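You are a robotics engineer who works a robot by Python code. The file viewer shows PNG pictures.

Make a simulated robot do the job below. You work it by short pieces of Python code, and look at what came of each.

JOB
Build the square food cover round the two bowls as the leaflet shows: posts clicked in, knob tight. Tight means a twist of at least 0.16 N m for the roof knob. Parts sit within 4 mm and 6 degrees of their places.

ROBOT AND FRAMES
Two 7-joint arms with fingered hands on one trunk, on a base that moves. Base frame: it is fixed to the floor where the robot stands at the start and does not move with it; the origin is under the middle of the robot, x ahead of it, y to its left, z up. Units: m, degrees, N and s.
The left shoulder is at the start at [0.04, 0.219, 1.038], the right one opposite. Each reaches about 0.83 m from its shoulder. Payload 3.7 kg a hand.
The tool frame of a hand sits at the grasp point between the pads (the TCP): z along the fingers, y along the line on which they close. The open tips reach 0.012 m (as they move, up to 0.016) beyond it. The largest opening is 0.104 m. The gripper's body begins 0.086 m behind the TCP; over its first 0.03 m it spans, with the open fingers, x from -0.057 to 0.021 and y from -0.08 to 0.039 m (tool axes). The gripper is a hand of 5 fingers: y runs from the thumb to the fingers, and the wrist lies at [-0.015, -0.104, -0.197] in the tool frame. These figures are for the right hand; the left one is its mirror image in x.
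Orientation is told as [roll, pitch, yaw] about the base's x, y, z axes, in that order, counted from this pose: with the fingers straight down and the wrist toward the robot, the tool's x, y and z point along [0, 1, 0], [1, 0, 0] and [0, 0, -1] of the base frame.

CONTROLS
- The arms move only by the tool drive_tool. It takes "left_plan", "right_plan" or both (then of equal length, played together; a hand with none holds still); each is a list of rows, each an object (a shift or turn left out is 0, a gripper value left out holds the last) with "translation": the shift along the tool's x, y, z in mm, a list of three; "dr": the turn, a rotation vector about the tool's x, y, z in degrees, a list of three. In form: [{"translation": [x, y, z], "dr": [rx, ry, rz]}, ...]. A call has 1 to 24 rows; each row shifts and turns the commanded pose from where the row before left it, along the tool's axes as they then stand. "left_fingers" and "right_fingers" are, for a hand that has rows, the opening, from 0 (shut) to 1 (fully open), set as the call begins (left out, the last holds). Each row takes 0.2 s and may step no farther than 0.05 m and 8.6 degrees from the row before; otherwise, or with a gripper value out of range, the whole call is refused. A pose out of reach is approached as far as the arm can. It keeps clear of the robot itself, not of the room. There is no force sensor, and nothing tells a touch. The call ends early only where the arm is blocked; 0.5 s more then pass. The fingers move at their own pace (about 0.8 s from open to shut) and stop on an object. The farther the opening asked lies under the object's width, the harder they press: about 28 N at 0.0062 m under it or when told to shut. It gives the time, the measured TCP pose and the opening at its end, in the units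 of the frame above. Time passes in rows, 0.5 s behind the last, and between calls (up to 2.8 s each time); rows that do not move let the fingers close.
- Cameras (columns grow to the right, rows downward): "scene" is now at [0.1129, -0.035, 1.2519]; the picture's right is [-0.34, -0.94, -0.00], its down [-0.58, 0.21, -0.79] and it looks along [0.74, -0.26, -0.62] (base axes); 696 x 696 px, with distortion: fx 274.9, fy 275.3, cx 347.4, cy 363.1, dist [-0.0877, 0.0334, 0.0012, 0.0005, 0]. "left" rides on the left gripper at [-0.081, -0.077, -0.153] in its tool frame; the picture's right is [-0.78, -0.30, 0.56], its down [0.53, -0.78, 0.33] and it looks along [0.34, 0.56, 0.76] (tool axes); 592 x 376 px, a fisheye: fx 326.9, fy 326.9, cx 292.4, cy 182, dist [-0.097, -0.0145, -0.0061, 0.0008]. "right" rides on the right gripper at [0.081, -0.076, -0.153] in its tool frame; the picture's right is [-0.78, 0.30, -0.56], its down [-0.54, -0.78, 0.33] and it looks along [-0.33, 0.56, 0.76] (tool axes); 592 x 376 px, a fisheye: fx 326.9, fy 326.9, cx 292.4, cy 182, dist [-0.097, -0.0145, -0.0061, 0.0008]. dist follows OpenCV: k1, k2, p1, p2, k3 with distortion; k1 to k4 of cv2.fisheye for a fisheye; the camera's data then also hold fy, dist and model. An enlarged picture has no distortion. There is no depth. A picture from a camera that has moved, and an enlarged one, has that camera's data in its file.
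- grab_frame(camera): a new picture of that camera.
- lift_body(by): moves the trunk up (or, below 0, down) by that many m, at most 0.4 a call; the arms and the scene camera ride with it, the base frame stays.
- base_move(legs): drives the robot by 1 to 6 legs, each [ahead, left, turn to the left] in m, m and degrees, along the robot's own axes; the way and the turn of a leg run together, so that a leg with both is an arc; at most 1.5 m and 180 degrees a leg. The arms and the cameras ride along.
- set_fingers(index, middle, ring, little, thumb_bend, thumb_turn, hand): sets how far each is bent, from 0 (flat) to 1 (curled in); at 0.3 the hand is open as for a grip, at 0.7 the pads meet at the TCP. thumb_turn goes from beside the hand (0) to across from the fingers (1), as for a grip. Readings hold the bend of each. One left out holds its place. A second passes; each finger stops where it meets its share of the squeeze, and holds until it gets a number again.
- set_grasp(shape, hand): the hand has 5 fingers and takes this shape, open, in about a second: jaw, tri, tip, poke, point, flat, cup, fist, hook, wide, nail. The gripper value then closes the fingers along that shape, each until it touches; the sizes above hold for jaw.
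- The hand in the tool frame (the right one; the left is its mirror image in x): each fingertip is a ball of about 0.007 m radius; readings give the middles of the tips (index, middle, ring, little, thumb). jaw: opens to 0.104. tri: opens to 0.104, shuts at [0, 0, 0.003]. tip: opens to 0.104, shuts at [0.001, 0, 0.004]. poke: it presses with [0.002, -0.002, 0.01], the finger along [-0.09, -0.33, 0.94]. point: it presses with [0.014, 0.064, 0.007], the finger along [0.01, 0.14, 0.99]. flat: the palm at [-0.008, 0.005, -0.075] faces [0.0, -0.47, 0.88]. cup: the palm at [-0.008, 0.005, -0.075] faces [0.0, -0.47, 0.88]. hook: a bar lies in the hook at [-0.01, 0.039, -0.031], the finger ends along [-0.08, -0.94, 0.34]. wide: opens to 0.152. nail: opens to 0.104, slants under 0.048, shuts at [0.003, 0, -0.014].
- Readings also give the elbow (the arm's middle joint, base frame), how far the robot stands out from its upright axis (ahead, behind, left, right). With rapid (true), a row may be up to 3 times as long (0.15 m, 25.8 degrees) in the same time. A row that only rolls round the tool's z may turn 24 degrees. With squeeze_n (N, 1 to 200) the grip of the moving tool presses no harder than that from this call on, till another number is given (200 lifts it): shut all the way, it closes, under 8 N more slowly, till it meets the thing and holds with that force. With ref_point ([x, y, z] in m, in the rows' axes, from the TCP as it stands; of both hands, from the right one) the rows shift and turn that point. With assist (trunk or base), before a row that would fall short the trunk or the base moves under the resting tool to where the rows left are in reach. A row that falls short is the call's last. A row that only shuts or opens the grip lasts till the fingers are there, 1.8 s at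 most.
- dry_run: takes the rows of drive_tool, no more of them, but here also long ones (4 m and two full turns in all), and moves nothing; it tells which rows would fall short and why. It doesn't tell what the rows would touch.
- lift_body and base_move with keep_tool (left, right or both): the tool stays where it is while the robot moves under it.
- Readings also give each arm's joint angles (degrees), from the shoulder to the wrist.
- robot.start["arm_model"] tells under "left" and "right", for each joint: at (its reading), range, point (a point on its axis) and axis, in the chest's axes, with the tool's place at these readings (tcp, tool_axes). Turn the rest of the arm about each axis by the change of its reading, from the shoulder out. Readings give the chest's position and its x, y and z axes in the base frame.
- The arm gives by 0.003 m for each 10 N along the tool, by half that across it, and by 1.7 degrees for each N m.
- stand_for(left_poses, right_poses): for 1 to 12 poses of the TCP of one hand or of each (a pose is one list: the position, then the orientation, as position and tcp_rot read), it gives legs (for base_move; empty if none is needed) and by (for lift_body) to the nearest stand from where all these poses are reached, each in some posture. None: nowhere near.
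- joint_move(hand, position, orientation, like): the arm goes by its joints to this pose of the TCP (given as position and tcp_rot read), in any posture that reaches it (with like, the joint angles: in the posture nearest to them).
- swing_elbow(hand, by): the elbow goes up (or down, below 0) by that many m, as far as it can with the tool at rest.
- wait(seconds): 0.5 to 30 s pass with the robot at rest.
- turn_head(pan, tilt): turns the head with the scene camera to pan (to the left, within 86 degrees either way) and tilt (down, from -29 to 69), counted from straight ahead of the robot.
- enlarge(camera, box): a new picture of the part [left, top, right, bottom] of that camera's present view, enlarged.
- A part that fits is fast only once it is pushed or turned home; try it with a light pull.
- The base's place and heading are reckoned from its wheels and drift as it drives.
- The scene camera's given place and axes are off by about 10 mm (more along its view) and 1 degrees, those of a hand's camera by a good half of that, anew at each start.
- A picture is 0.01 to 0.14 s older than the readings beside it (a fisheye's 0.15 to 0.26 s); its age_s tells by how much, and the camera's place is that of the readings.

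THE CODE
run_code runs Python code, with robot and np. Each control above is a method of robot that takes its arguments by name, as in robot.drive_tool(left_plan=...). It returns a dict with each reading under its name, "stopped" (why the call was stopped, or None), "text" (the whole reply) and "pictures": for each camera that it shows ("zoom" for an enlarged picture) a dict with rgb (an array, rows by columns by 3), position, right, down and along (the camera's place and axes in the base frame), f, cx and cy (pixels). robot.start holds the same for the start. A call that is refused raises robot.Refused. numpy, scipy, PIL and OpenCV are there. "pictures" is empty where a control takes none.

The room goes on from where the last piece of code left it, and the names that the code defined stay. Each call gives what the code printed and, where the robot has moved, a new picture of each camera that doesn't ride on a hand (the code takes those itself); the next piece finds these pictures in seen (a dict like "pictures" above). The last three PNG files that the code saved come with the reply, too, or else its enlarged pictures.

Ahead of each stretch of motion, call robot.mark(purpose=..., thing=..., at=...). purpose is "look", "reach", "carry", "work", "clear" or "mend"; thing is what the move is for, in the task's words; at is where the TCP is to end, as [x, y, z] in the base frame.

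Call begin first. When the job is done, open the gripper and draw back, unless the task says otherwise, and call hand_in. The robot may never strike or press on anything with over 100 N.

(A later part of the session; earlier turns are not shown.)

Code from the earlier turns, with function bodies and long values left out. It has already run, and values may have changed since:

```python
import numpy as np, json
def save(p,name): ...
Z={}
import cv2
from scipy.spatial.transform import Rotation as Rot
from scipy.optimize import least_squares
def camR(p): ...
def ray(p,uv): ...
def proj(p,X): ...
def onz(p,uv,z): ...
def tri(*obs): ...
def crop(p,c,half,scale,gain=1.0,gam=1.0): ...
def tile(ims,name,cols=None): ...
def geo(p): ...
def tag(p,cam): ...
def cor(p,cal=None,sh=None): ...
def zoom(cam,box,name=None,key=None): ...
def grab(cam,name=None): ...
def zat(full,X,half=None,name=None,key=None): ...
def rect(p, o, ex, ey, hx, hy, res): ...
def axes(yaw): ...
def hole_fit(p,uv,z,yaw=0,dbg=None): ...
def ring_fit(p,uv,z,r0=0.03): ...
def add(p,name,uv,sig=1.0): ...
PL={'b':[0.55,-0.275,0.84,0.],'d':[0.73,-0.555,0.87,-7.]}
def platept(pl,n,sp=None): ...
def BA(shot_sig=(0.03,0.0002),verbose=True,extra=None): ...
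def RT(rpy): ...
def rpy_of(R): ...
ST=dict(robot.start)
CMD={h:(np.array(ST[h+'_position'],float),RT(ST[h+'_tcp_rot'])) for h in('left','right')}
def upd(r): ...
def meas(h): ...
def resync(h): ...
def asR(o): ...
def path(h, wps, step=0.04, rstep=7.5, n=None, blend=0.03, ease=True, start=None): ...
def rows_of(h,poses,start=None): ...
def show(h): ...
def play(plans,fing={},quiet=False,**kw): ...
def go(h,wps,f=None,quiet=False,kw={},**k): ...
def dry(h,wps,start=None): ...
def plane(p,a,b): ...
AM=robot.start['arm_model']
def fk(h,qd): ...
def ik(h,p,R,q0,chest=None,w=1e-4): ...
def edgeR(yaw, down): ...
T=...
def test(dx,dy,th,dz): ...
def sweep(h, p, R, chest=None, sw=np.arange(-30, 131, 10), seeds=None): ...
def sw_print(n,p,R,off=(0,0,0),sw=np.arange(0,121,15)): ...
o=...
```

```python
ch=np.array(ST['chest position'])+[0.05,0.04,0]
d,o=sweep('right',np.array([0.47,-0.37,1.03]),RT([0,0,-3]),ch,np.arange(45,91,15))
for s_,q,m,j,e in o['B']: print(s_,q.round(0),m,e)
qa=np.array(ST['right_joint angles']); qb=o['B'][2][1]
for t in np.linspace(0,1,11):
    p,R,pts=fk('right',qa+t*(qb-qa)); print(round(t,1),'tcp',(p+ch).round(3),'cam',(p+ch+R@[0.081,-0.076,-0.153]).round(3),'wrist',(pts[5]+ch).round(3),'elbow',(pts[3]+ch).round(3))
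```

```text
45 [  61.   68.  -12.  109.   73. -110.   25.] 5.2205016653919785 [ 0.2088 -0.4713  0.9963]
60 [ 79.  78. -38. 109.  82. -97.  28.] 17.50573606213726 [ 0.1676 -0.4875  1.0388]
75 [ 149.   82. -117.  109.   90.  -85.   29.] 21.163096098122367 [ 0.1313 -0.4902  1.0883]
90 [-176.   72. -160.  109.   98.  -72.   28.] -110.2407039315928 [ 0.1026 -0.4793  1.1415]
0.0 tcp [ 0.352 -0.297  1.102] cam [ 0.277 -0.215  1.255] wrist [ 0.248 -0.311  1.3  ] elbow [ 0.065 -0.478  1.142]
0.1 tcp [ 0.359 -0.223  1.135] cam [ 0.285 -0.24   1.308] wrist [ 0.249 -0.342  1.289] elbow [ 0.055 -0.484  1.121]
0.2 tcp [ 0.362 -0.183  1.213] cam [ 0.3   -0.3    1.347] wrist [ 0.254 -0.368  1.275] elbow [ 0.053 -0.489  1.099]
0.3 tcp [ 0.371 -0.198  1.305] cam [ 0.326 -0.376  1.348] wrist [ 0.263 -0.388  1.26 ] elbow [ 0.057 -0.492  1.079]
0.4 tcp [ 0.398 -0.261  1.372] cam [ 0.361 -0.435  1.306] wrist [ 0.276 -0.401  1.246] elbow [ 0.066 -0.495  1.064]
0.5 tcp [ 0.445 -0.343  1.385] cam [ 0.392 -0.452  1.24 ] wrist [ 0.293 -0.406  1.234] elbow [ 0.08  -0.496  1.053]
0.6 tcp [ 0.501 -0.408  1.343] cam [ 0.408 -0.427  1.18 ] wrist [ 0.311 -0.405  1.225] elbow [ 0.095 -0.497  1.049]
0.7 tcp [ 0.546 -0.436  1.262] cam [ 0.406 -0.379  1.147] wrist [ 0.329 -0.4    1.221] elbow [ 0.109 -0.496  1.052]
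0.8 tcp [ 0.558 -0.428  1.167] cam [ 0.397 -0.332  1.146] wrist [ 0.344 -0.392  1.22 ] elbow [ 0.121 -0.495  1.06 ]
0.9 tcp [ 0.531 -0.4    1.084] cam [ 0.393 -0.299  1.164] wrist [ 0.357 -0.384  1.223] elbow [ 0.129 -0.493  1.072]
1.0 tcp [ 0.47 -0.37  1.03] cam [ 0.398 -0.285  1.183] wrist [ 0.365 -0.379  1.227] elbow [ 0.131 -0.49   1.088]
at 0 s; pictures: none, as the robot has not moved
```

```python
robot.mark(purpose='reach',thing='first post',at=[0.47,-0.37,1.03])
r=upd(robot.base_move(legs=[[0.05,0.04,0]])); print(r['text']); resync('left'); resync('right')
robot.mark(purpose='clear',thing='left hand away from the panels',at=[0.46,0.36,1.05])
r=go('left',[([0.46,0.36,1.05],[0,0,-15])]); print(r['text'])
```

```text
clock: 1.6
left_position: [0.4778, 0.03, 1.0424]
left_tcp_rot: [0.1, 0.0, 0.0]
left_finger_gap: 0.1039
left_shape: jaw
left_bend: [0.3, 0.3, 0.3, 0.3, 0.3, 0.97]
left_fingertips: [[-0.0058, 0.0582, 0.003], [0.011, 0.0589, 0.0042], [0.0279, 0.0601, 0.0005], [0.0435, 0.0569, -0.0193], [0.0002, -0.0597, 0.0023]]
left_joint angles: [109.3, 15.0, -71.3, 104.0, 76.2, -107.2, 84.1]
left_elbow: [0.3823, 0.3232, 1.1459]
right_position: [0.354, -0.2961, 1.1016]
right_tcp_rot: [0.0, 0.1, 0.0]
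right_finger_gap: 0.1038
right_shape: jaw
right_bend: [0.3, 0.3, 0.3, 0.3, 0.3, 0.97]
right_fingertips: [[0.0064, 0.0584, 0.0034], [-0.0106, 0.0587, 0.004], [-0.0278, 0.0591, -0.0003], [-0.0435, 0.057, -0.0188], [0.0004, -0.0588, 0.002]]
right_joint angles: [23.1, 107.7, 27.8, 121.6, -68.5, 91.9, -141.7]
right_elbow: [0.0631, -0.4767, 1.1427]
trunk travel left (down, up): [-0.275, 0.196]
robot x, y, heading: [0.0511, 0.0392, -0.0]
stands out: [0.502, 0.409, 0.344, 0.596]
chest position: [0.0524, 0.0395, 1.0376]
chest axes: [[1.0, -0.0002, -0.0007], [0.0002, 1.0, 0.0013], [0.0007, -0.0013, 1.0]]
head pan, tilt: [-19.6, 38.2]
t=4.7 left pos [0.4593 0.3625 1.0519] rot [-0.3, -0.1, -15.1] gap 0.1039 | meas-cmd mm [-0.7  2.5  1.9] deg [-0.32 -0.02 -0.1 ] stopped None
clock: 4.7
left_position: [0.4593, 0.3625, 1.0519]
left_tcp_rot: [-0.3, -0.1, -15.1]
left_finger_gap: 0.1039
left_shape: jaw
left_bend: [0.3, 0.3, 0.3, 0.3, 0.3, 0.97]
left_fingertips: [[-0.0058, 0.0582, 0.003], [0.011, 0.0589, 0.0042], [0.0279, 0.0601, 0.0005], [0.0435, 0.0569, -0.0193], [0.0002, -0.0597, 0.0023]]
left_joint angles: [104.5, 74.6, -62.8, 112.5, 94.7, -92.4, 25.2]
left_elbow: [0.1872, 0.5602, 1.0725]
right_position: [0.3541, -0.2968, 1.1025]
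right_tcp_rot: [-0.1, 0.0, 0.0]
right_finger_gap: 0.1038
right_shape: jaw
right_bend: [0.3, 0.3, 0.3, 0.3, 0.3, 0.97]
right_fingertips: [[0.0064, 0.0584, 0.0034], [-0.0106, 0.0587, 0.004], [-0.0278, 0.0591, -0.0003], [-0.0435, 0.057, -0.0188], [0.0004, -0.0588, 0.002]]
right_joint angles: [23.2, 107.4, 27.7, 121.7, -68.7, 91.9, -141.7]
right_elbow: [0.0687, -0.4768, 1.1411]
left joints allow a turn about the tool's z of: [110.0, -140.0]
trunk travel left (down, up): [-0.275, 0.196]
robot x, y, heading: [0.051, 0.0391, -0.0]
stands out: [0.486, 0.41, 0.591, 0.594]
chest position: [0.0502, 0.0409, 1.0379]
chest axes: [[1.0, -0.0003, 0.0002], [0.0003, 1.0, 0.0], [-0.0002, 0.0, 1.0]]
head pan, tilt: [-19.6, 38.2]
at 5 s; pictures: scene
```

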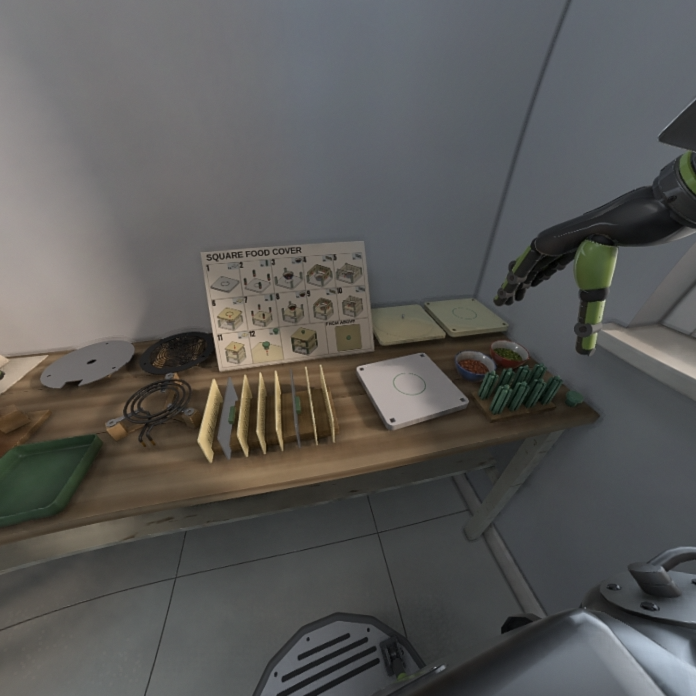

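```python
def obs_plate(full,k,names=('FL','FR','NR','NL','C'),dbg=None,sig=0.5,pr=True):
    out={}
    for n in names:
        X=platept(PL[k],n); u,v=proj(cor(full),X); H,W=full['rgb'].shape[:2]
        if not(15<u<W-15 and 15<v<H-15): continue
        half=None
        if n=='C':
            e=proj(cor(full),X+0.045*np.array([[1,0,0],[-1,0,0],[0,1,0],[0,-1,0],[.7,.7,0],[-.7,.7,0],[.7,-.7,0],[-.7,-.7,0]])); half=int(max(58,np.abs(e-[u,v]).max()*1.15)); half=min(half,185)
        p=zat(full,X,half); uv=proj(cor(p),X)
        if n=='C': r=ring_fit(p,uv,X[2],0.0365)
        else:
            im,a,b=rect(cor(p),X,[0,-1,0],[-1,0,0],0.013,0.013,0.0002); g=cv2.blur(im.astype(np.float32).mean(2),(45,45))
            ring=cv2.blur(im.astype(np.float32).mean(2),(65,65))*65*65-g*45*45; sc=g-ring/(65*65-45*45); sc=sc[35:-35,35:-35]
            i,j=np.unravel_index(sc.argmin(),sc.shape); X2=X+np.array([0,-1,0])*a[j+35]+np.array([-1,0,0])*b[i+35]
            r=hole_fit(p,proj(cor(p),X2),X[2],PL[k][3],dbg)
        out[n]=(p,r[0]); 
        if pr: print(full['cam'],k+n,((onz(cor(p),r[0],X[2])-X)*1e3).round(2)[:2],[float(x) for x in np.ravel(r[1:])])
    return out
S1=grab('scene'); R1=grab('right')
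zoom('scene',[195,230,385,380],'a.png')
dbg=[]
o1=obs_plate(S1,'b',dbg=dbg); o2=obs_plate(S1,'d',dbg=dbg); o3=obs_plate(R1,'b',dbg=dbg)
tile(dbg,'b.png',8); save(R1,'c.png')
```

```text
scene bFL [0.41 1.17] [10.67, 10.3]
scene bFR [0.27 1.04] [10.71, 10.33]
scene bNR [0.5  1.11] [10.69, 10.41]
scene bNL [0.31 1.01] [10.89, 10.49]
scene bC [0.6  1.21] [36.76, 120.0]
scene dFL [0.08 1.16] [10.32, 9.81]
scene dFR [-0.05  1.31] [10.03, 9.71]
scene dNR [0.29 1.22] [10.12, 10.17]
scene dNL [0.06 0.98] [10.46, 10.27]
scene dC [0.6  0.86] [36.71, 120.0]
right bFL [0.36 2.94] [10.4, 10.37]
right bFR [0.36 2.38] [10.96, 10.44]
right bNR [-0.2   2.23] [10.85, 10.5]
right bNL [-0.29  2.67] [10.48, 10.46]
right bC [0.25 2.62] [36.88, 120.0]
at 5 s; pictures: a.png, b.png, c.png
```

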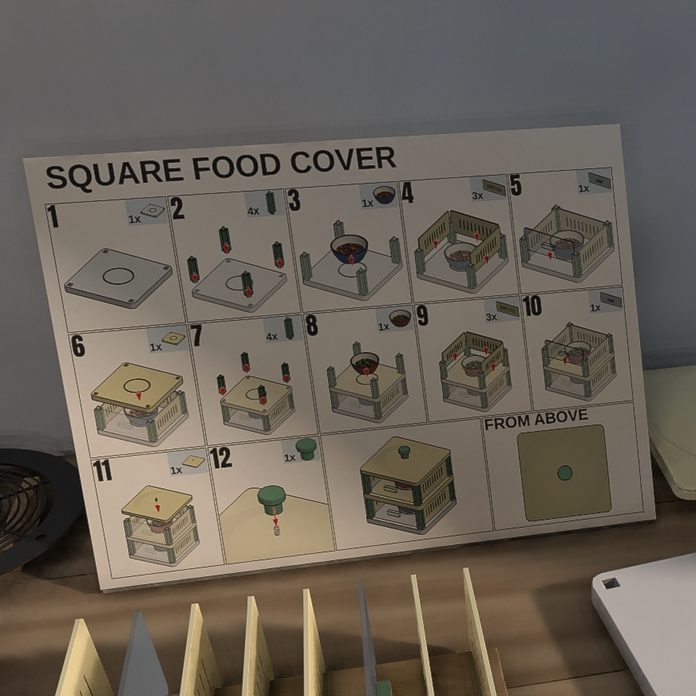

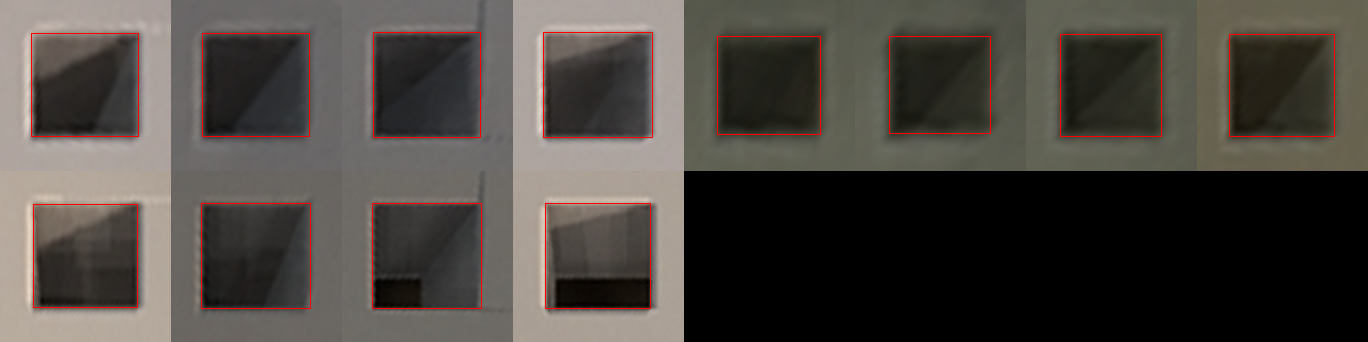

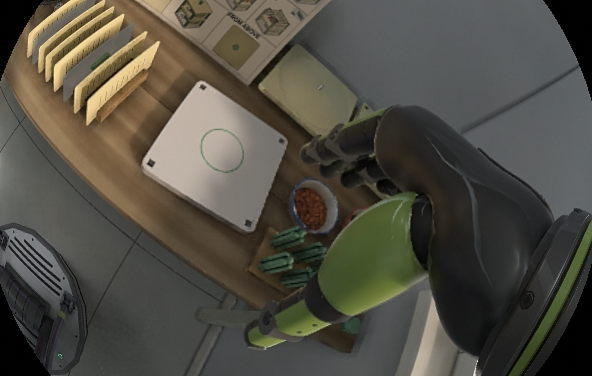

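```python
def addplate(k,o,sig=0.5):
    for n,(p,uv) in o.items(): add(p,k+n,uv,sig)
addplate('b',o1);addplate('d',o2);addplate('b',o3)
robot.mark(purpose='reach',thing='first post',at=[0.47,-0.37,1.03])
try:
    r=upd(robot.joint_move(hand='right',position=[0.47,-0.37,1.03],orientation=[0,0,-3],like=[79,78,-38,109,82,-97,28])); print(r['text']); CMD['right']=(np.array([0.47,-0.37,1.03]),RT([0,0,-3]))
except robot.Refused as e: print('refused',e)
```

```text
clock: 10.8
left_position: [0.4595, 0.3623, 1.0519]
left_tcp_rot: [-0.3, -0.1, -15.0]
left_finger_gap: 0.1039
left_shape: jaw
left_bend: [0.3, 0.3, 0.3, 0.3, 0.3, 0.97]
left_fingertips: [[-0.0058, 0.0582, 0.003], [0.011, 0.0589, 0.0042], [0.0279, 0.0601, 0.0005], [0.0435, 0.0569, -0.0193], [0.0002, -0.0597, 0.0023]]
left_joint angles: [100.6, 75.1, -59.6, 113.7, 93.8, -92.1, 25.4]
left_elbow: [0.1875, 0.5642, 1.0751]
right_position: [0.4695, -0.3704, 1.0301]
right_tcp_rot: [-0.1, -0.1, -3.1]
right_finger_gap: 0.1038
right_shape: jaw
right_bend: [0.3, 0.3, 0.3, 0.3, 0.3, 0.97]
right_fingertips: [[0.0064, 0.0584, 0.0034], [-0.0106, 0.0587, 0.004], [-0.0281, 0.0599, 0.0001], [-0.0435, 0.057, -0.0188], [0.0004, -0.0588, 0.002]]
right_joint angles: [69.4, 77.8, -28.6, 109.7, 80.1, -98.3, 27.6]
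right_elbow: [0.1723, -0.487, 1.0369]
trunk travel left (down, up): [-0.275, 0.196]
robot x, y, heading: [0.051, 0.0391, -0.0]
stands out: [0.494, 0.406, 0.592, 0.597]
chest position: [0.0515, 0.041, 1.046]
chest axes: [[1.0, -0.0004, -0.0004], [0.0004, 1.0, 0.0002], [0.0004, -0.0002, 1.0]]
head pan, tilt: [-19.6, 38.2]
at 11 s; pictures: scene
```

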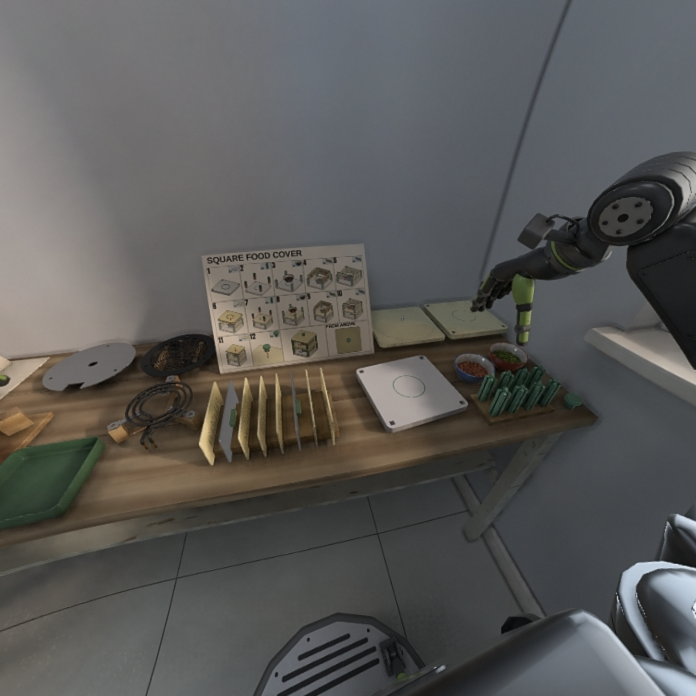

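```python
r=upd(robot.set_grasp(shape='tip',hand='right')); print({k:v for k,v in r.items() if k.startswith('right')})
S2=grab('scene'); R2=grab('right','c.png')
dbg=[]
o1=obs_plate(S2,'b',dbg=dbg); o3=obs_plate(R2,'b',dbg=dbg)
tile(dbg,'b.png',8)
zoom('scene',[450,220,580,350],'a.png','s_hand')
```

```text
{'right_position': [0.4699, -0.3705, 1.0303], 'right_tcp_rot': [0.0, -0.1, -3.2], 'right_finger_gap': 0.103, 'right_shape': 'tip', 'right_bend': [0.31, 0.92, 0.93, 0.93, 0.3, 0.97], 'right_fingertips': [[0.0017, 0.0582, 0.0028], [-0.0091, -0.0045, -0.0462], [-0.0251, -0.0071, -0.0518], [-0.0366, -0.0093, -0.0577], [0.0004, -0.0588, 0.002]], 'right_joint angles': [69.5, 77.6, -28.6, 109.6, 80.0, -98.4, 27.6], 'right_elbow': [0.17, -0.485, 1.0342]}
scene bFL [0.53 1.12] [10.6, 10.3]
scene bFR [0.51 1.03] [10.69, 10.31]
scene bNR [0.58 0.99] [10.72, 10.36]
scene bNL [0.5  0.99] [10.87, 10.5]
scene bC [0.77 1.09] [36.77, 120.0]
right bFL [ 0.71 -0.23] [10.4, 10.35]
right bFR [ 0.92 -0.22] [10.99, 10.42]
right bNR [ 1.27 -0.14] [10.83, 10.46]
right bNL [ 1.24 -0.2 ] [10.37, 10.46]
right bC [1.2  0.01] [36.66, 120.0]
at 12 s; pictures: scene, c.png, b.png, a.png
```

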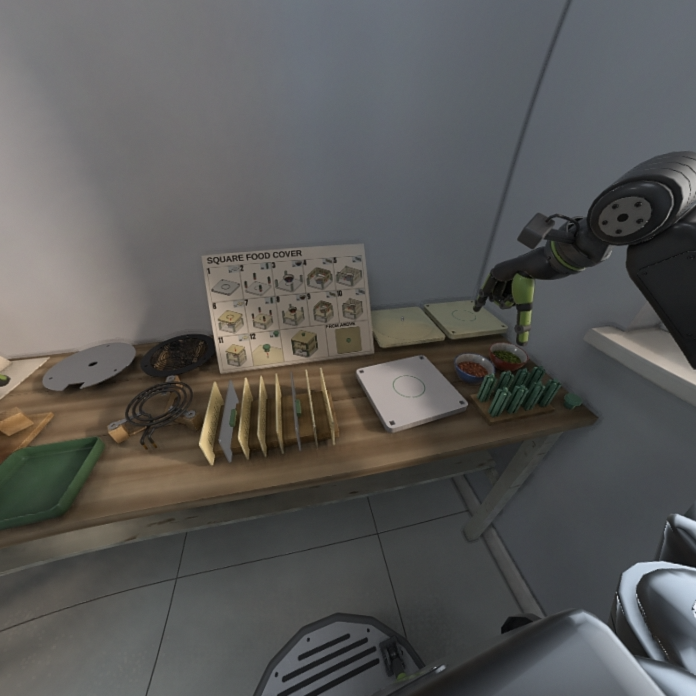

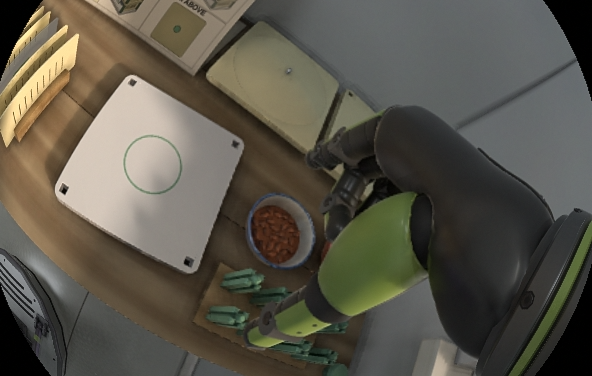

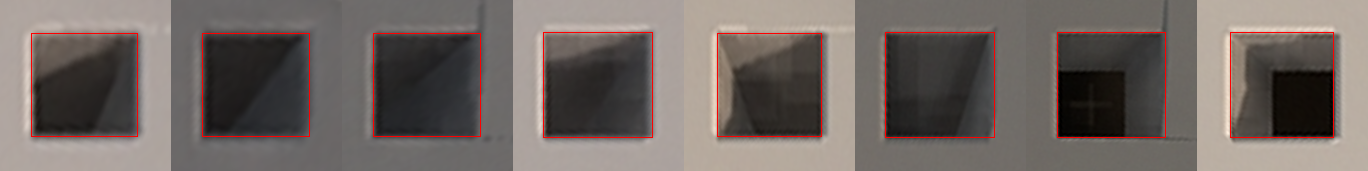

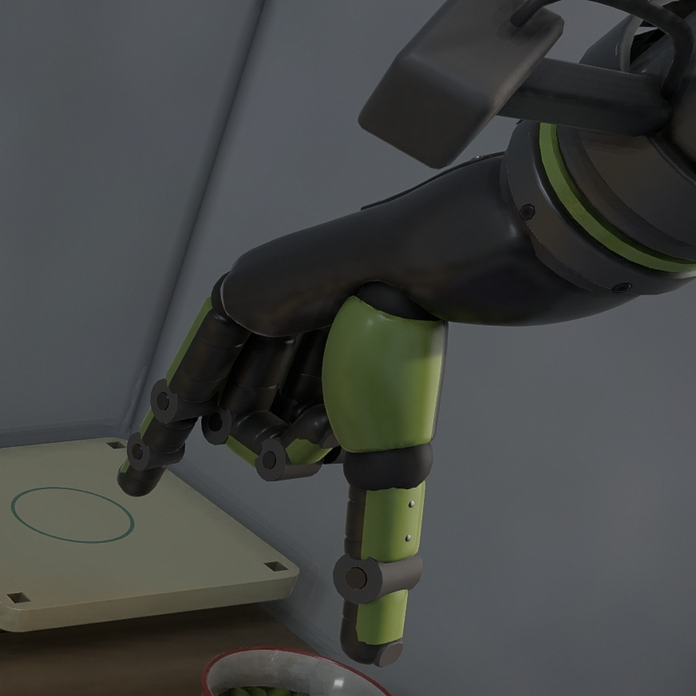

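```python
addplate('b',o1);addplate('b',o3)
BA(shot_sig=(0.07,0.0005))
pr=zat(R2,[0.435,-0.42,0.86],None,None,'r2_p0'); ps=zat(S2,[0.445,-0.47,0.86],None,None,'s2_p0')
save(pr,'a.png'); save(ps,'b.png')
print(geo(pr))
```

```text
scene [-0.   -1.19 -0.87] [ 2.6 -3.2 -5.2] +- [0.06 0.18 0.14] [3.3 3.1 4.4]
left [-0.37  0.37 -0.16] [-4.2  0.8 -0.5] +- [0.17 0.19 0.19] [3.4 3.  4.2]
right [0.04 0.78 0.46] [-0.4  3.4  7.4] +- [0.14 0.1  0.17] [2.9 3.1 4.3]
b [ 0.5697 -0.2815  0.8207  0.7586] +- [0.0037 0.0032 0.0043 0.2168]
d [ 0.7925 -0.6004  0.8428 -6.0326] +- [0.0044 0.0039 0.0043 0.2233]
spacing 0.1743 0.00075 cost 18.7 n 65
worst [('left', 'stud', 1.51), ('scene', 'p7f', 0.48), ('right', 'p8f', 0.4), ('scene', 'stud', 0.39), ('left', 'p7f', 0.39), ('scene', 'p6f', 0.36), ('left', 'p6f', 0.32), ('left', 'dFL', 0.32)] median mm 0.13
{'position': array([ 0.3975, -0.2862,  1.1831]), 'right': array([ 0.2539, -0.7904,  0.5574]), 'down': array([-0.8043, -0.4927, -0.3322]), 'along': array([ 0.5372, -0.3639, -0.7609]), 'f': 1336.4, 'cx': 622.5, 'cy': -367.6, 'age_s': 0.225, 'cam': 'right', 'shot': ('right', np.float64(0.3975), np.float64(-0.2862), np.float64(1.1831), np.float64(0.537), np.float64(-0.364), np.float64(-0.761))}
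at 12 s; pictures: a.png, b.png
```

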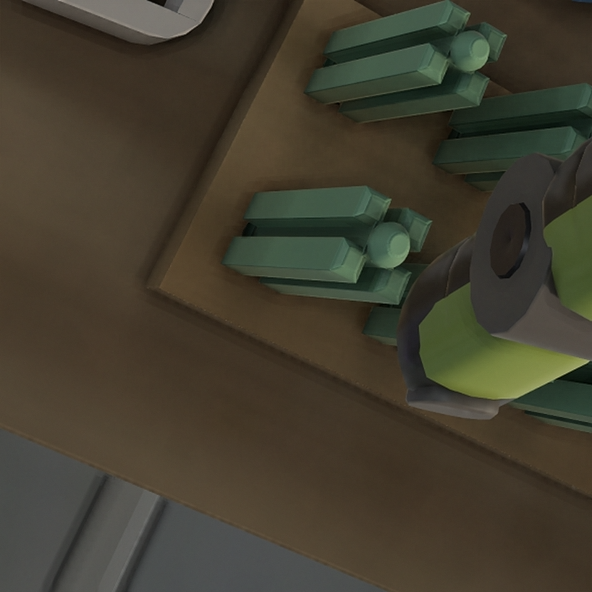

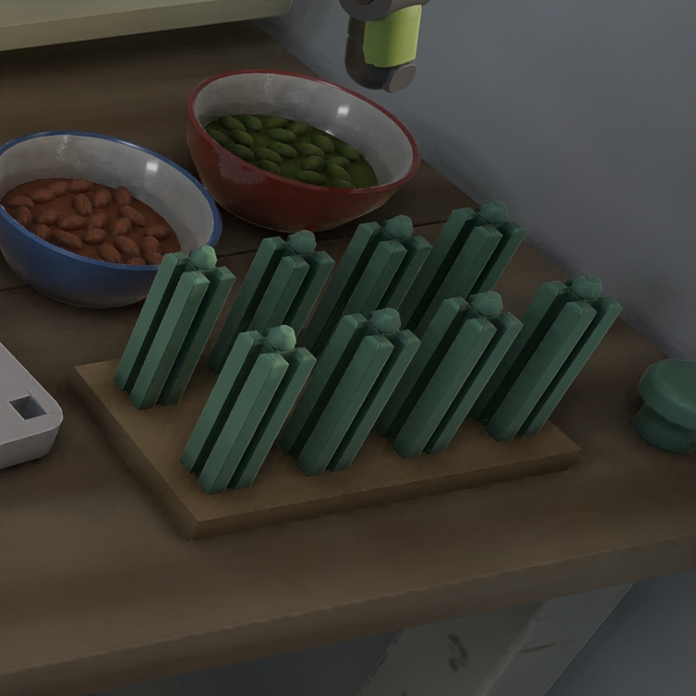

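```python
# nominal camera mount of the right hand, from the given camera poses
def handpose(h='right'): return meas(h)
def draw(p,pts=(),circ=(),segs=(),gain=1.0,q=None):
    im=np.ascontiguousarray(np.clip(p['rgb'].astype(np.float32)*gain,0,255).astype(np.uint8)); q=q or cor(p); I=lambda u:(int(round(u[0]*16)),int(round(u[1]*16)))
    for X in pts: cv2.circle(im,I(proj(q,X)),2*16,(255,0,0),-1,cv2.LINE_AA,4)
    for X,r in circ:
        o=q['position']; d=X-o; L=np.linalg.norm(d); d/=L; a=np.cross(d,[0,0,1.]);a/=np.linalg.norm(a); b=np.cross(d,a)
        t=np.linspace(0,2*np.pi,40); P=X+r*(np.cos(t)[:,None]*a+np.sin(t)[:,None]*b)
        cv2.polylines(im,[np.round(proj(q,P)*16).astype(np.int32)],False,(255,255,0),1,cv2.LINE_AA,4)
    for S in segs: cv2.polylines(im,[np.round(np.atleast_2d(proj(q,np.array(S)))*16).astype(np.int32)],False,(255,0,0),1,cv2.LINE_AA,4)
    return im
def tips(h='right'):
    p,R=meas(h); return p+np.array(ST[h+'_fingertips'])@R.T
tp=tips(); ims=[]
for full,k in ((R2,'r'),(S2,'s')):
    for i in (0,4):
        p=zat(full,tp[i],None,None,f'{k}2_tip{i}'); c=proj(cor(p),tp[i]); im=draw(p,[tp[i]],[(tp[i],0.007)],gain=2)
        ims.append(crop({'rgb':im},c,140 if k=='r' else 70,2 if k=='r' else 4)); print(k,i,c)
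tile(ims,'a.png',2)
```

```text
r 0 [289.6077 304.3757]
r 4 [319.1478 297.5172]
s 0 [336.1236 357.0229]
s 4 [337.7471 352.6441]
at 12 s; pictures: a.png
```

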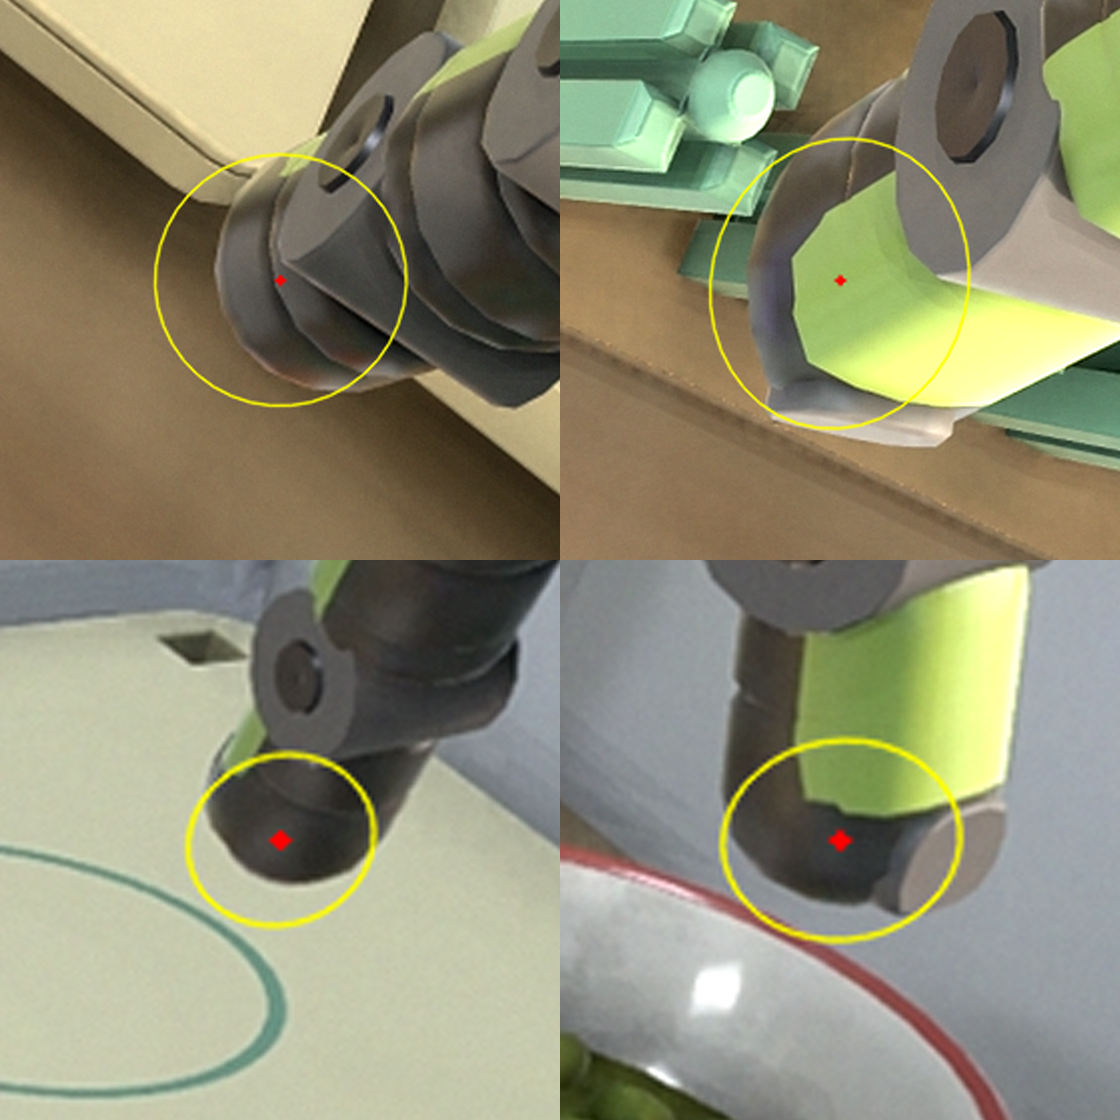

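```python
FIX={}
def addfix(p,name,X,uv,sig): FIX[name]=np.array(X); add(p,name,uv,sig)
for k,i,off,sg in (('r',0,(27,-5),8),('r',4,(22,-3),10),('s',0,(5,-10),3),('s',4,(5,-10),4)):
    p=Z[f'{k}2_tip{i}']; addfix(p,f'#tip{i}',tp[i],proj(cor(p),tp[i])+off,sg)
def extra(c,s,p,sp,t): return np.concatenate([(t[n]-X)/0.0005 for n,X in FIX.items()])
BA(shot_sig=(0.07,0.0005),extra=extra)

# ---- edge-based model fitting ----
def box_edges(lo,hi):
    E=[]
    for a in range(3):
        b,c=[(1,2),(0,2),(0,1)][a]
        for u in (lo[b],hi[b]):
            for v in (lo[c],hi[c]):
                p=np.zeros(3);q=np.zeros(3);p[a]=lo[a];q[a]=hi[a];p[b]=q[b]=u;p[c]=q[c]=v;E.append((p,q))
    return E
def hidden(P,o,boxes,eps=0.0003):
    h=np.zeros(len(P),bool); D=o-P; D=np.where(np.abs(D)<1e-9,1e-9,D)
    for lo,hi in boxes:
        t0=(np.array(lo)+eps-P)/D;t1=(np.array(hi)-eps-P)/D; a=np.minimum(t0,t1).max(1);b=np.maximum(t0,t1).min(1); h|=(b>np.maximum(a,0))&(a<1)
    return h
def sample(edges,ds,ns=None):
    P=[];D=[];N=[]
    for k,(a,b) in enumerate(edges):
        L=np.linalg.norm(b-a); n=ns[k] if ns else max(2,int(L/ds)); N.append(n); t=(np.arange(n)+0.5)/n*0.86+0.07
        P.append(a+t[:,None]*(b-a));D.append(np.tile((b-a)/L,(n,1)))
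    return np.vstack(P),np.vstack(D),N
def fit(model,x0,views,free,wins=(2.0,1.0,0.6,0.4),ds=0.002,prior=None,masks=None,thr=1.0,name=None,gain=1.8,ret_err=False):
    # model(x)->(R,t,edges,boxes) ; wins in mm
    x=np.array(x0,float); free=list(free); qs=[cor(v) if 'shot' in v and not v.get('raw') else v for v in views]
    ims=[cv2.GaussianBlur(np.sqrt(v['rgb'].astype(np.float32))*16,(0,0),0.8) for v in views]
    for w in wins:
        R,t,E,B=model(x); P,D,ns=sample(E,ds); data=[]
        for k,(q,im) in enumerate(zip(qs,ims)):
            vis=~hidden(P,R.T@(q['position']-t),B); W=P@R.T+t; uv=proj(q,W); tv=proj(q,W+D@R.T*1e-4)-uv; ln=np.linalg.norm(tv,axis=1); tv/=ln[:,None]; nv=tv[:,::-1]*[1,-1]
            sc=np.linalg.norm(proj(q,W+np.cross(D@R.T,(W-q['position'])/np.linalg.norm(W-q['position'],axis=1)[:,None])*1e-3)-uv,axis=1); s=np.median(sc)
            wp=max(2.0,w*s); H,Wd=im.shape[:2]; vis&=(uv[:,0]>wp+3)&(uv[:,0]<Wd-wp-3)&(uv[:,1]>wp+3)&(uv[:,1]<H-wp-3)
            if masks is not None and masks[k] is not None: vis&=masks[k](W,uv)
            idx=np.where(vis)[0]
            if len(idx)==0: data.append((idx,uv[idx],nv[idx],s)); continue
            r=np.arange(-wp-1,wp+1.01,0.5); pr=0
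            for a in (-2,0,2):
                U=(uv[idx,None]+r[None,:,None]*nv[idx,None]+a*tv[idx,None]).astype(np.float32); pr=pr+cv2.remap(im,U[...,0],U[...,1],cv2.INTER_LINEAR)/3
            g=np.linalg.norm(pr[:,2:]-pr[:,:-2],axis=2); rr=r[1:-1]; gw=g*np.exp(-0.5*(rr/wp)**2)
            pk=(g[:,1:-1]>=g[:,:-2])&(g[:,1:-1]>=g[:,2:]); j=(gw[:,1:-1]*pk).argmax(1)+1; I=np.arange(len(j)); ok=pk[I,j-1]&(g[I,j]>thr*3)
            den=g[I,j-1]-2*g[I,j]+g[I,j+1]; off=rr[j]+0.25*(g[I,j-1]-g[I,j+1])/np.where(np.abs(den)<1e-6,-1e-6,den)
            data.append((idx[ok],(uv[idx]+off[:,None]*nv[idx])[ok],nv[idx][ok],s))
        def f(y):
            z=x.copy(); z[free]=y; R,t,E,B=model(z); P=sample(E,ds,ns)[0]@R.T+t
            o=[((np.atleast_2d(proj(q,P[i]))-u)*n).sum(1)/s for q,(i,u,n,s) in zip(qs,data) if len(i)]
            if prior is not None: o.append(np.array(prior(z)))
            return np.concatenate(o)
        so=least_squares(f,x[free],loss='cauchy',f_scale=max(0.15,w/4),x_scale='jac',diff_step=None); x[free]=so.x
    err=np.median(np.abs(so.fun)); sd=np.sqrt(np.diag(np.linalg.pinv(so.jac.T@so.jac)))*0.3
    if name:
        R,t,E,B=model(x); P,D,ns=sample(E,0.001); out=[]
        for v,q in zip(views,qs):
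            vis=~hidden(P,R.T@(q['position']-t),B); uv=proj(q,P[vis]@R.T+t); im=np.ascontiguousarray(np.clip(v['rgb']*gain,0,255).astype(np.uint8))
            c=np.clip((uv.max(0)+uv.min(0))/2,0,im.shape[1]); h=min(350,(uv.max(0)-uv.min(0)).max()/2+25); s=300/h; im=crop({'rgb':im},c,h,s)
            for u in (uv-c+h)*s: cv2.circle(im,(int(u[0]*16),int(u[1]*16)),14,(255,0,0),-1,cv2.LINE_AA,4)
            out.append(im)
        tile(out,name,min(3,len(out)))
    return x,dict(med=round(float(err),3),n=[len(d[0]) for d in data],sd=sd.round(5))
def pose6(x): return Rot.from_euler('xyz',x[3:6],degrees=True).as_matrix(),np.array(x[:3])
def post_model(x):
    # origin: bottom of the ribs; x[6]=width x[7]=groove x[8]=rib height up to the chamfer
    w,g,h=x[6]/2,x[7]/2,x[8]; E=[];B=[((-g-.0015,-g-.0015,0),(g+.0015,g+.0015,h))]
    for sx in(1,-1):
        for sy in(1,-1):
            lo=(min(sx*g,sx*w),min(sy*g,sy*w),0);hi=(max(sx*g,sx*w),max(sy*g,sy*w),h); B.append((lo,hi))
            for a,b in((w,w),(w,g),(g,w)): E.append((np.array([sx*a,sy*b,0]),np.array([sx*a,sy*b,h])))
            for z in(0,h):
                E.append((np.array([sx*w,sy*g,z]),np.array([sx*w,sy*w,z])));E.append((np.array([sx*g,sy*w,z]),np.array([sx*w,sy*w,z])))
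    return (*pose6(x),E,B)
a=tri((cor(Z['r2_p0']),(223,262)),(cor(Z['s2_p0']),(210,493))); b=tri((cor(Z['r2_p0']),(398,244)),(cor(Z['s2_p0']),(287,332))); c=tri((cor(Z['r2_p0']),(346,267)),(cor(Z['s2_p0']),(269,371))); print(a,b,c)
```

```text
scene [-0.   -1.21 -0.88] [ 1.8 -0.4 -4.5] +- [0.06 0.17 0.13] [1.9 1.  2.2]
left [-0.4   0.36 -0.17] [-3.6  2.8  1.5] +- [0.17 0.18 0.18] [1.9 1.5 1.8]
right [0.05 0.76 0.44] [-3.   4.2  8.7] +- [0.13 0.1  0.16] [0.9 1.  1.7]
b [ 0.5691 -0.2802  0.8179  0.7838] +- [0.0013 0.0012 0.0016 0.2015]
d [ 0.7921 -0.599   0.84   -6.0074] +- [0.0022 0.0021 0.0017 0.2089]
spacing 0.17434 0.00071 cost 19.3 n 69
worst [('left', 'stud', 1.52), ('scene', 'p7f', 0.46), ('right', 'p8f', 0.43), ('scene', 'stud', 0.39), ('left', 'p7f', 0.36), ('scene', 'p6f', 0.34), ('scene', '#tip0', 0.33), ('left', 'dFL', 0.3)] median mm 0.13
(array([ 0.4281, -0.4117,  0.8115]), [0.4, 0.4]) (array([ 0.4359, -0.4217,  0.8862]), [0.4, 0.4]) (array([ 0.4308, -0.4168,  0.8727]), [0.9, 0.9])
at 12 s; pictures: none, as the robot has not moved
```

```python
x0=[0.4365,-0.4217,0.8115,0,0,-6,0.020,0.006,0.062]
V=[Z['r2_p0'],Z['s2_p0'],Z['r_posts'],Z['s_posts']]
x,info=fit(post_model,x0,V,range(9),wins=(2,1.5,1,0.6,0.4),name='a.png'); print(x,info)
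```

```text
[ 0.4359 -0.4208  0.8109  0.0649 -0.0366 -6.0578  0.0181  0.0043  0.0657] {'med': 0.105, 'n': [254, 243, 249, 244], 'sd': array([0.    , 0.0001, 0.0001, 0.083 , 0.062 , 0.1036, 0.    , 0.    , 0.0002])}
at 12 s; pictures: a.png
```

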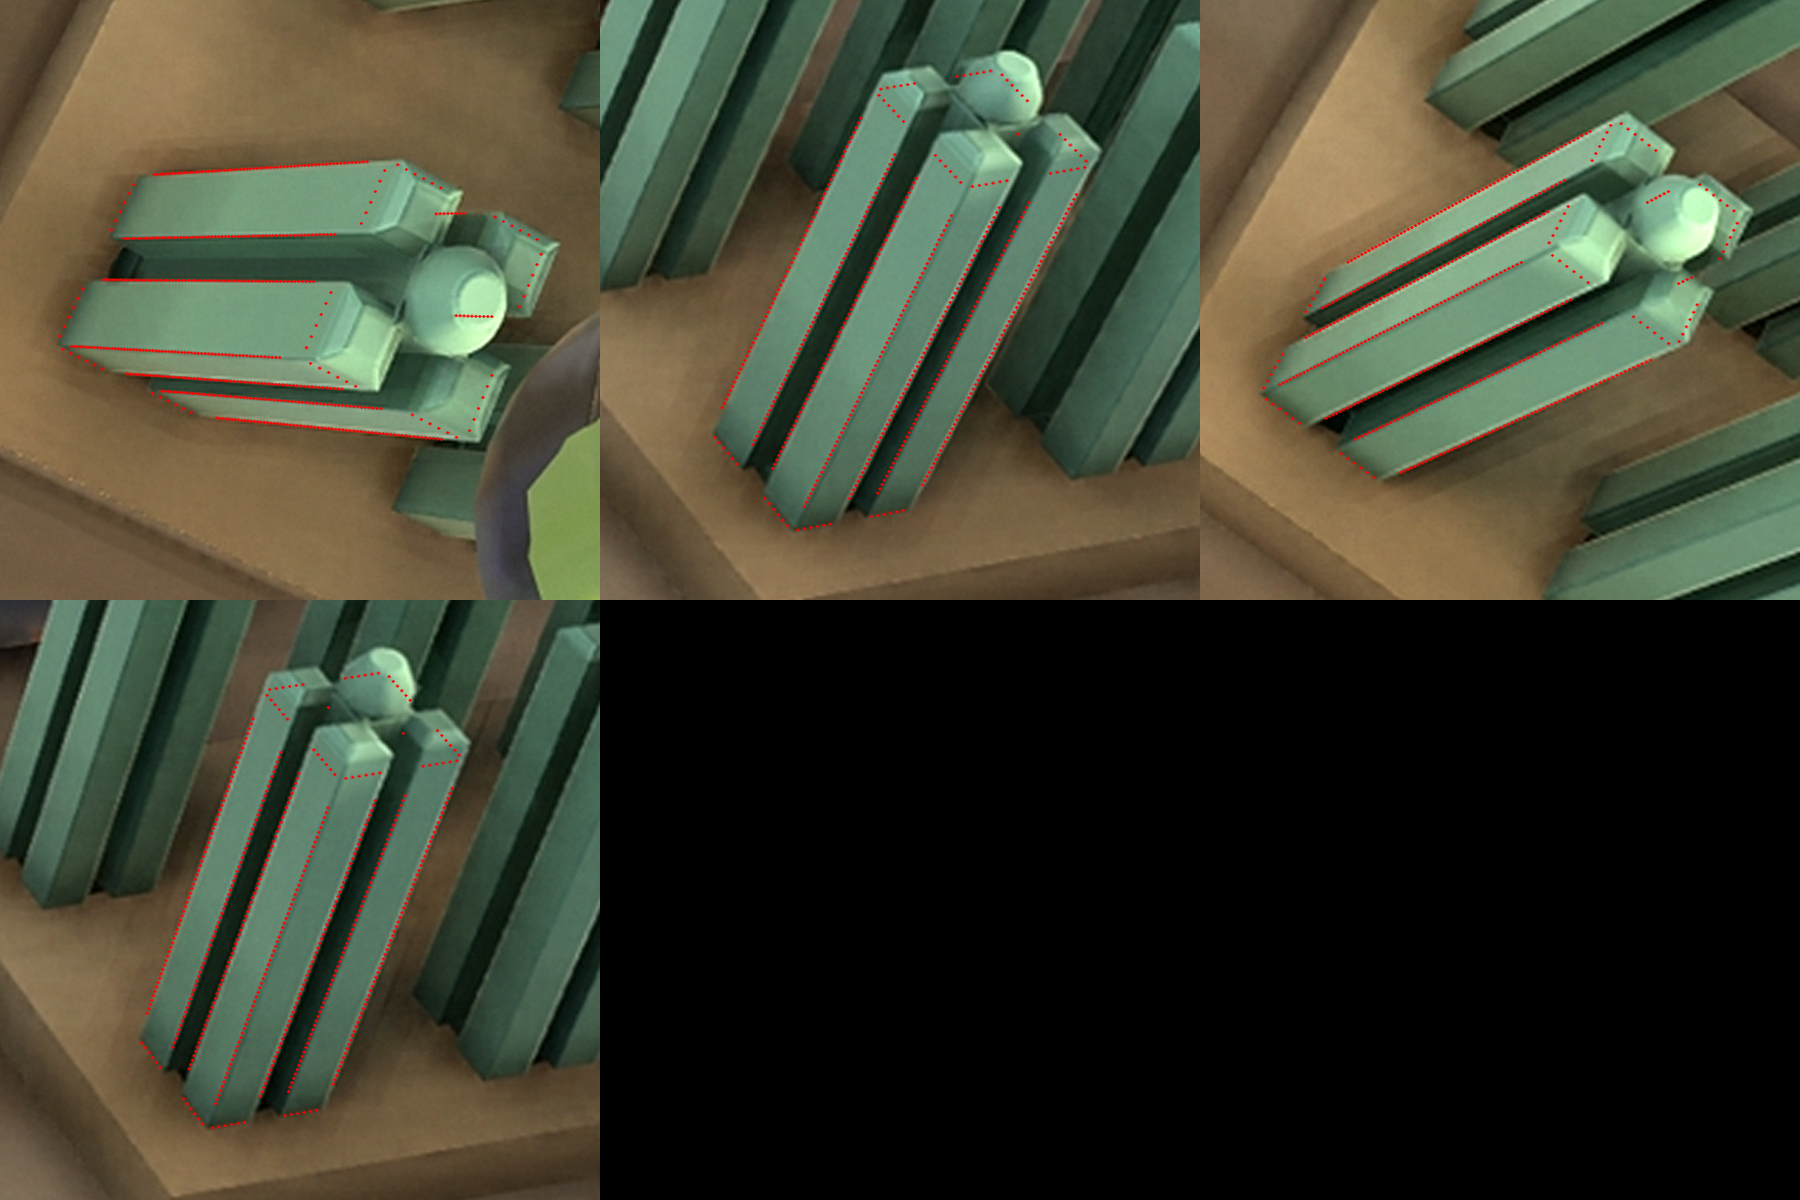

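```python
def circ_edges(c,r,n=12):
    t=np.linspace(0,2*np.pi,n+1); P=np.array(c)+r*np.stack([np.cos(t),np.sin(t),0*t],1); return [(P[i],P[i+1]) for i in range(n)]
def post_model(x):
    # origin: bottom of the ribs; 6 width, 7 groove, 8 rib height, 9 peg tip height, 10 tip radius
    w,g,h=x[6]/2,x[7]/2,x[8]; c=0.002; E=[];B=[((-.004,-.004,0),(.004,.004,h-0.001)),((-.0028,-.0028,h-0.001),(.0028,.0028,x[9]-0.002))]
    for sx in(1,-1):
        for sy in(1,-1):
            lo=(min(sx*g,sx*w),min(sy*g,sy*w),0);hi=(max(sx*g,sx*w),max(sy*g,sy*w),h-0.001); B.append((lo,hi))
            for a,b,hh in((w,w,h),(w,g,h-.003),(g,w,h-.003)): E.append((np.array([sx*a,sy*b,0]),np.array([sx*a,sy*b,hh])))
            for z,gg in((0,g),(h,g+c)):
                E.append((np.array([sx*w,sy*gg,z]),np.array([sx*w,sy*w,z])));E.append((np.array([sx*gg,sy*w,z]),np.array([sx*w,sy*w,z])))
    E+=circ_edges((0,0,x[9]),x[10],8)
    return (*pose6(x),E,B)
x0=list(x[:8])+[0.069,0.0755,0.002]
x,info=fit(post_model,x0,V,range(11),wins=(0.8,0.6,0.4),name='a.png'); print(x,info)
PD=list(x[6:]); ex,ey=axes(-6.05); POST={}
for row in (0,1):
    for k in range(4):
        c=np.array(x[:3])+ex*0.042*row-ey*0.046*k
        y,info=fit(post_model,list(c)+[0,0,-6]+PD,[Z['s2_p0'],Z['s_posts']]+([Z['r_posts']] if k<3 else []),[0,1,5],wins=(2,1.2,0.6,0.4))
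        POST[row,k]=y; print(row,k,y[:6],info['med'],((y[:3]-x[:3])@np.array([ex,ey]).T*1e3).round(1))
```

```text
[ 0.4359 -0.4208  0.8109  0.0459 -0.0464 -6.0613  0.0181  0.0043  0.0688  0.0772  0.0022] {'med': 0.111, 'n': [269, 273, 272, 272], 'sd': array([0.    , 0.0001, 0.0001, 0.0761, 0.0562, 0.1008, 0.    , 0.    , 0.0002, 0.0002, 0.0001])}
0 0 [ 0.4356 -0.4206  0.8109  0.      0.     -6.3931] 0.101 [-0.3  0.1]
0 1 [ 0.4318 -0.4647  0.8109  0.      0.     -6.6073] 0.247 [  0.5 -44.1]
0 2 [ 0.4249 -0.5115  0.8109  0.      0.     -5.444 ] 0.168 [ -1.4 -91.3]
0 3 [ 0.421  -0.5556  0.8109  0.      0.     -6.0493] 0.027 [  -0.7 -135.6]
1 0 [ 0.4766 -0.4251  0.8109  0.      0.     -5.2573] 0.167 [40.9 -0. ]
1 1 [ 0.472  -0.4699  0.8109  0.      0.     -1.5979] 0.337 [ 41.1 -45.1]
1 2 [  0.469   -0.5179   0.8109   0.       0.     -11.8541] 0.251 [ 43.1 -93.1]
1 3 [  0.4618  -0.5612   0.8109   0.       0.     -11.3855] 0.356 [  40.5 -136.9]
at 12 s; pictures: a.png
```

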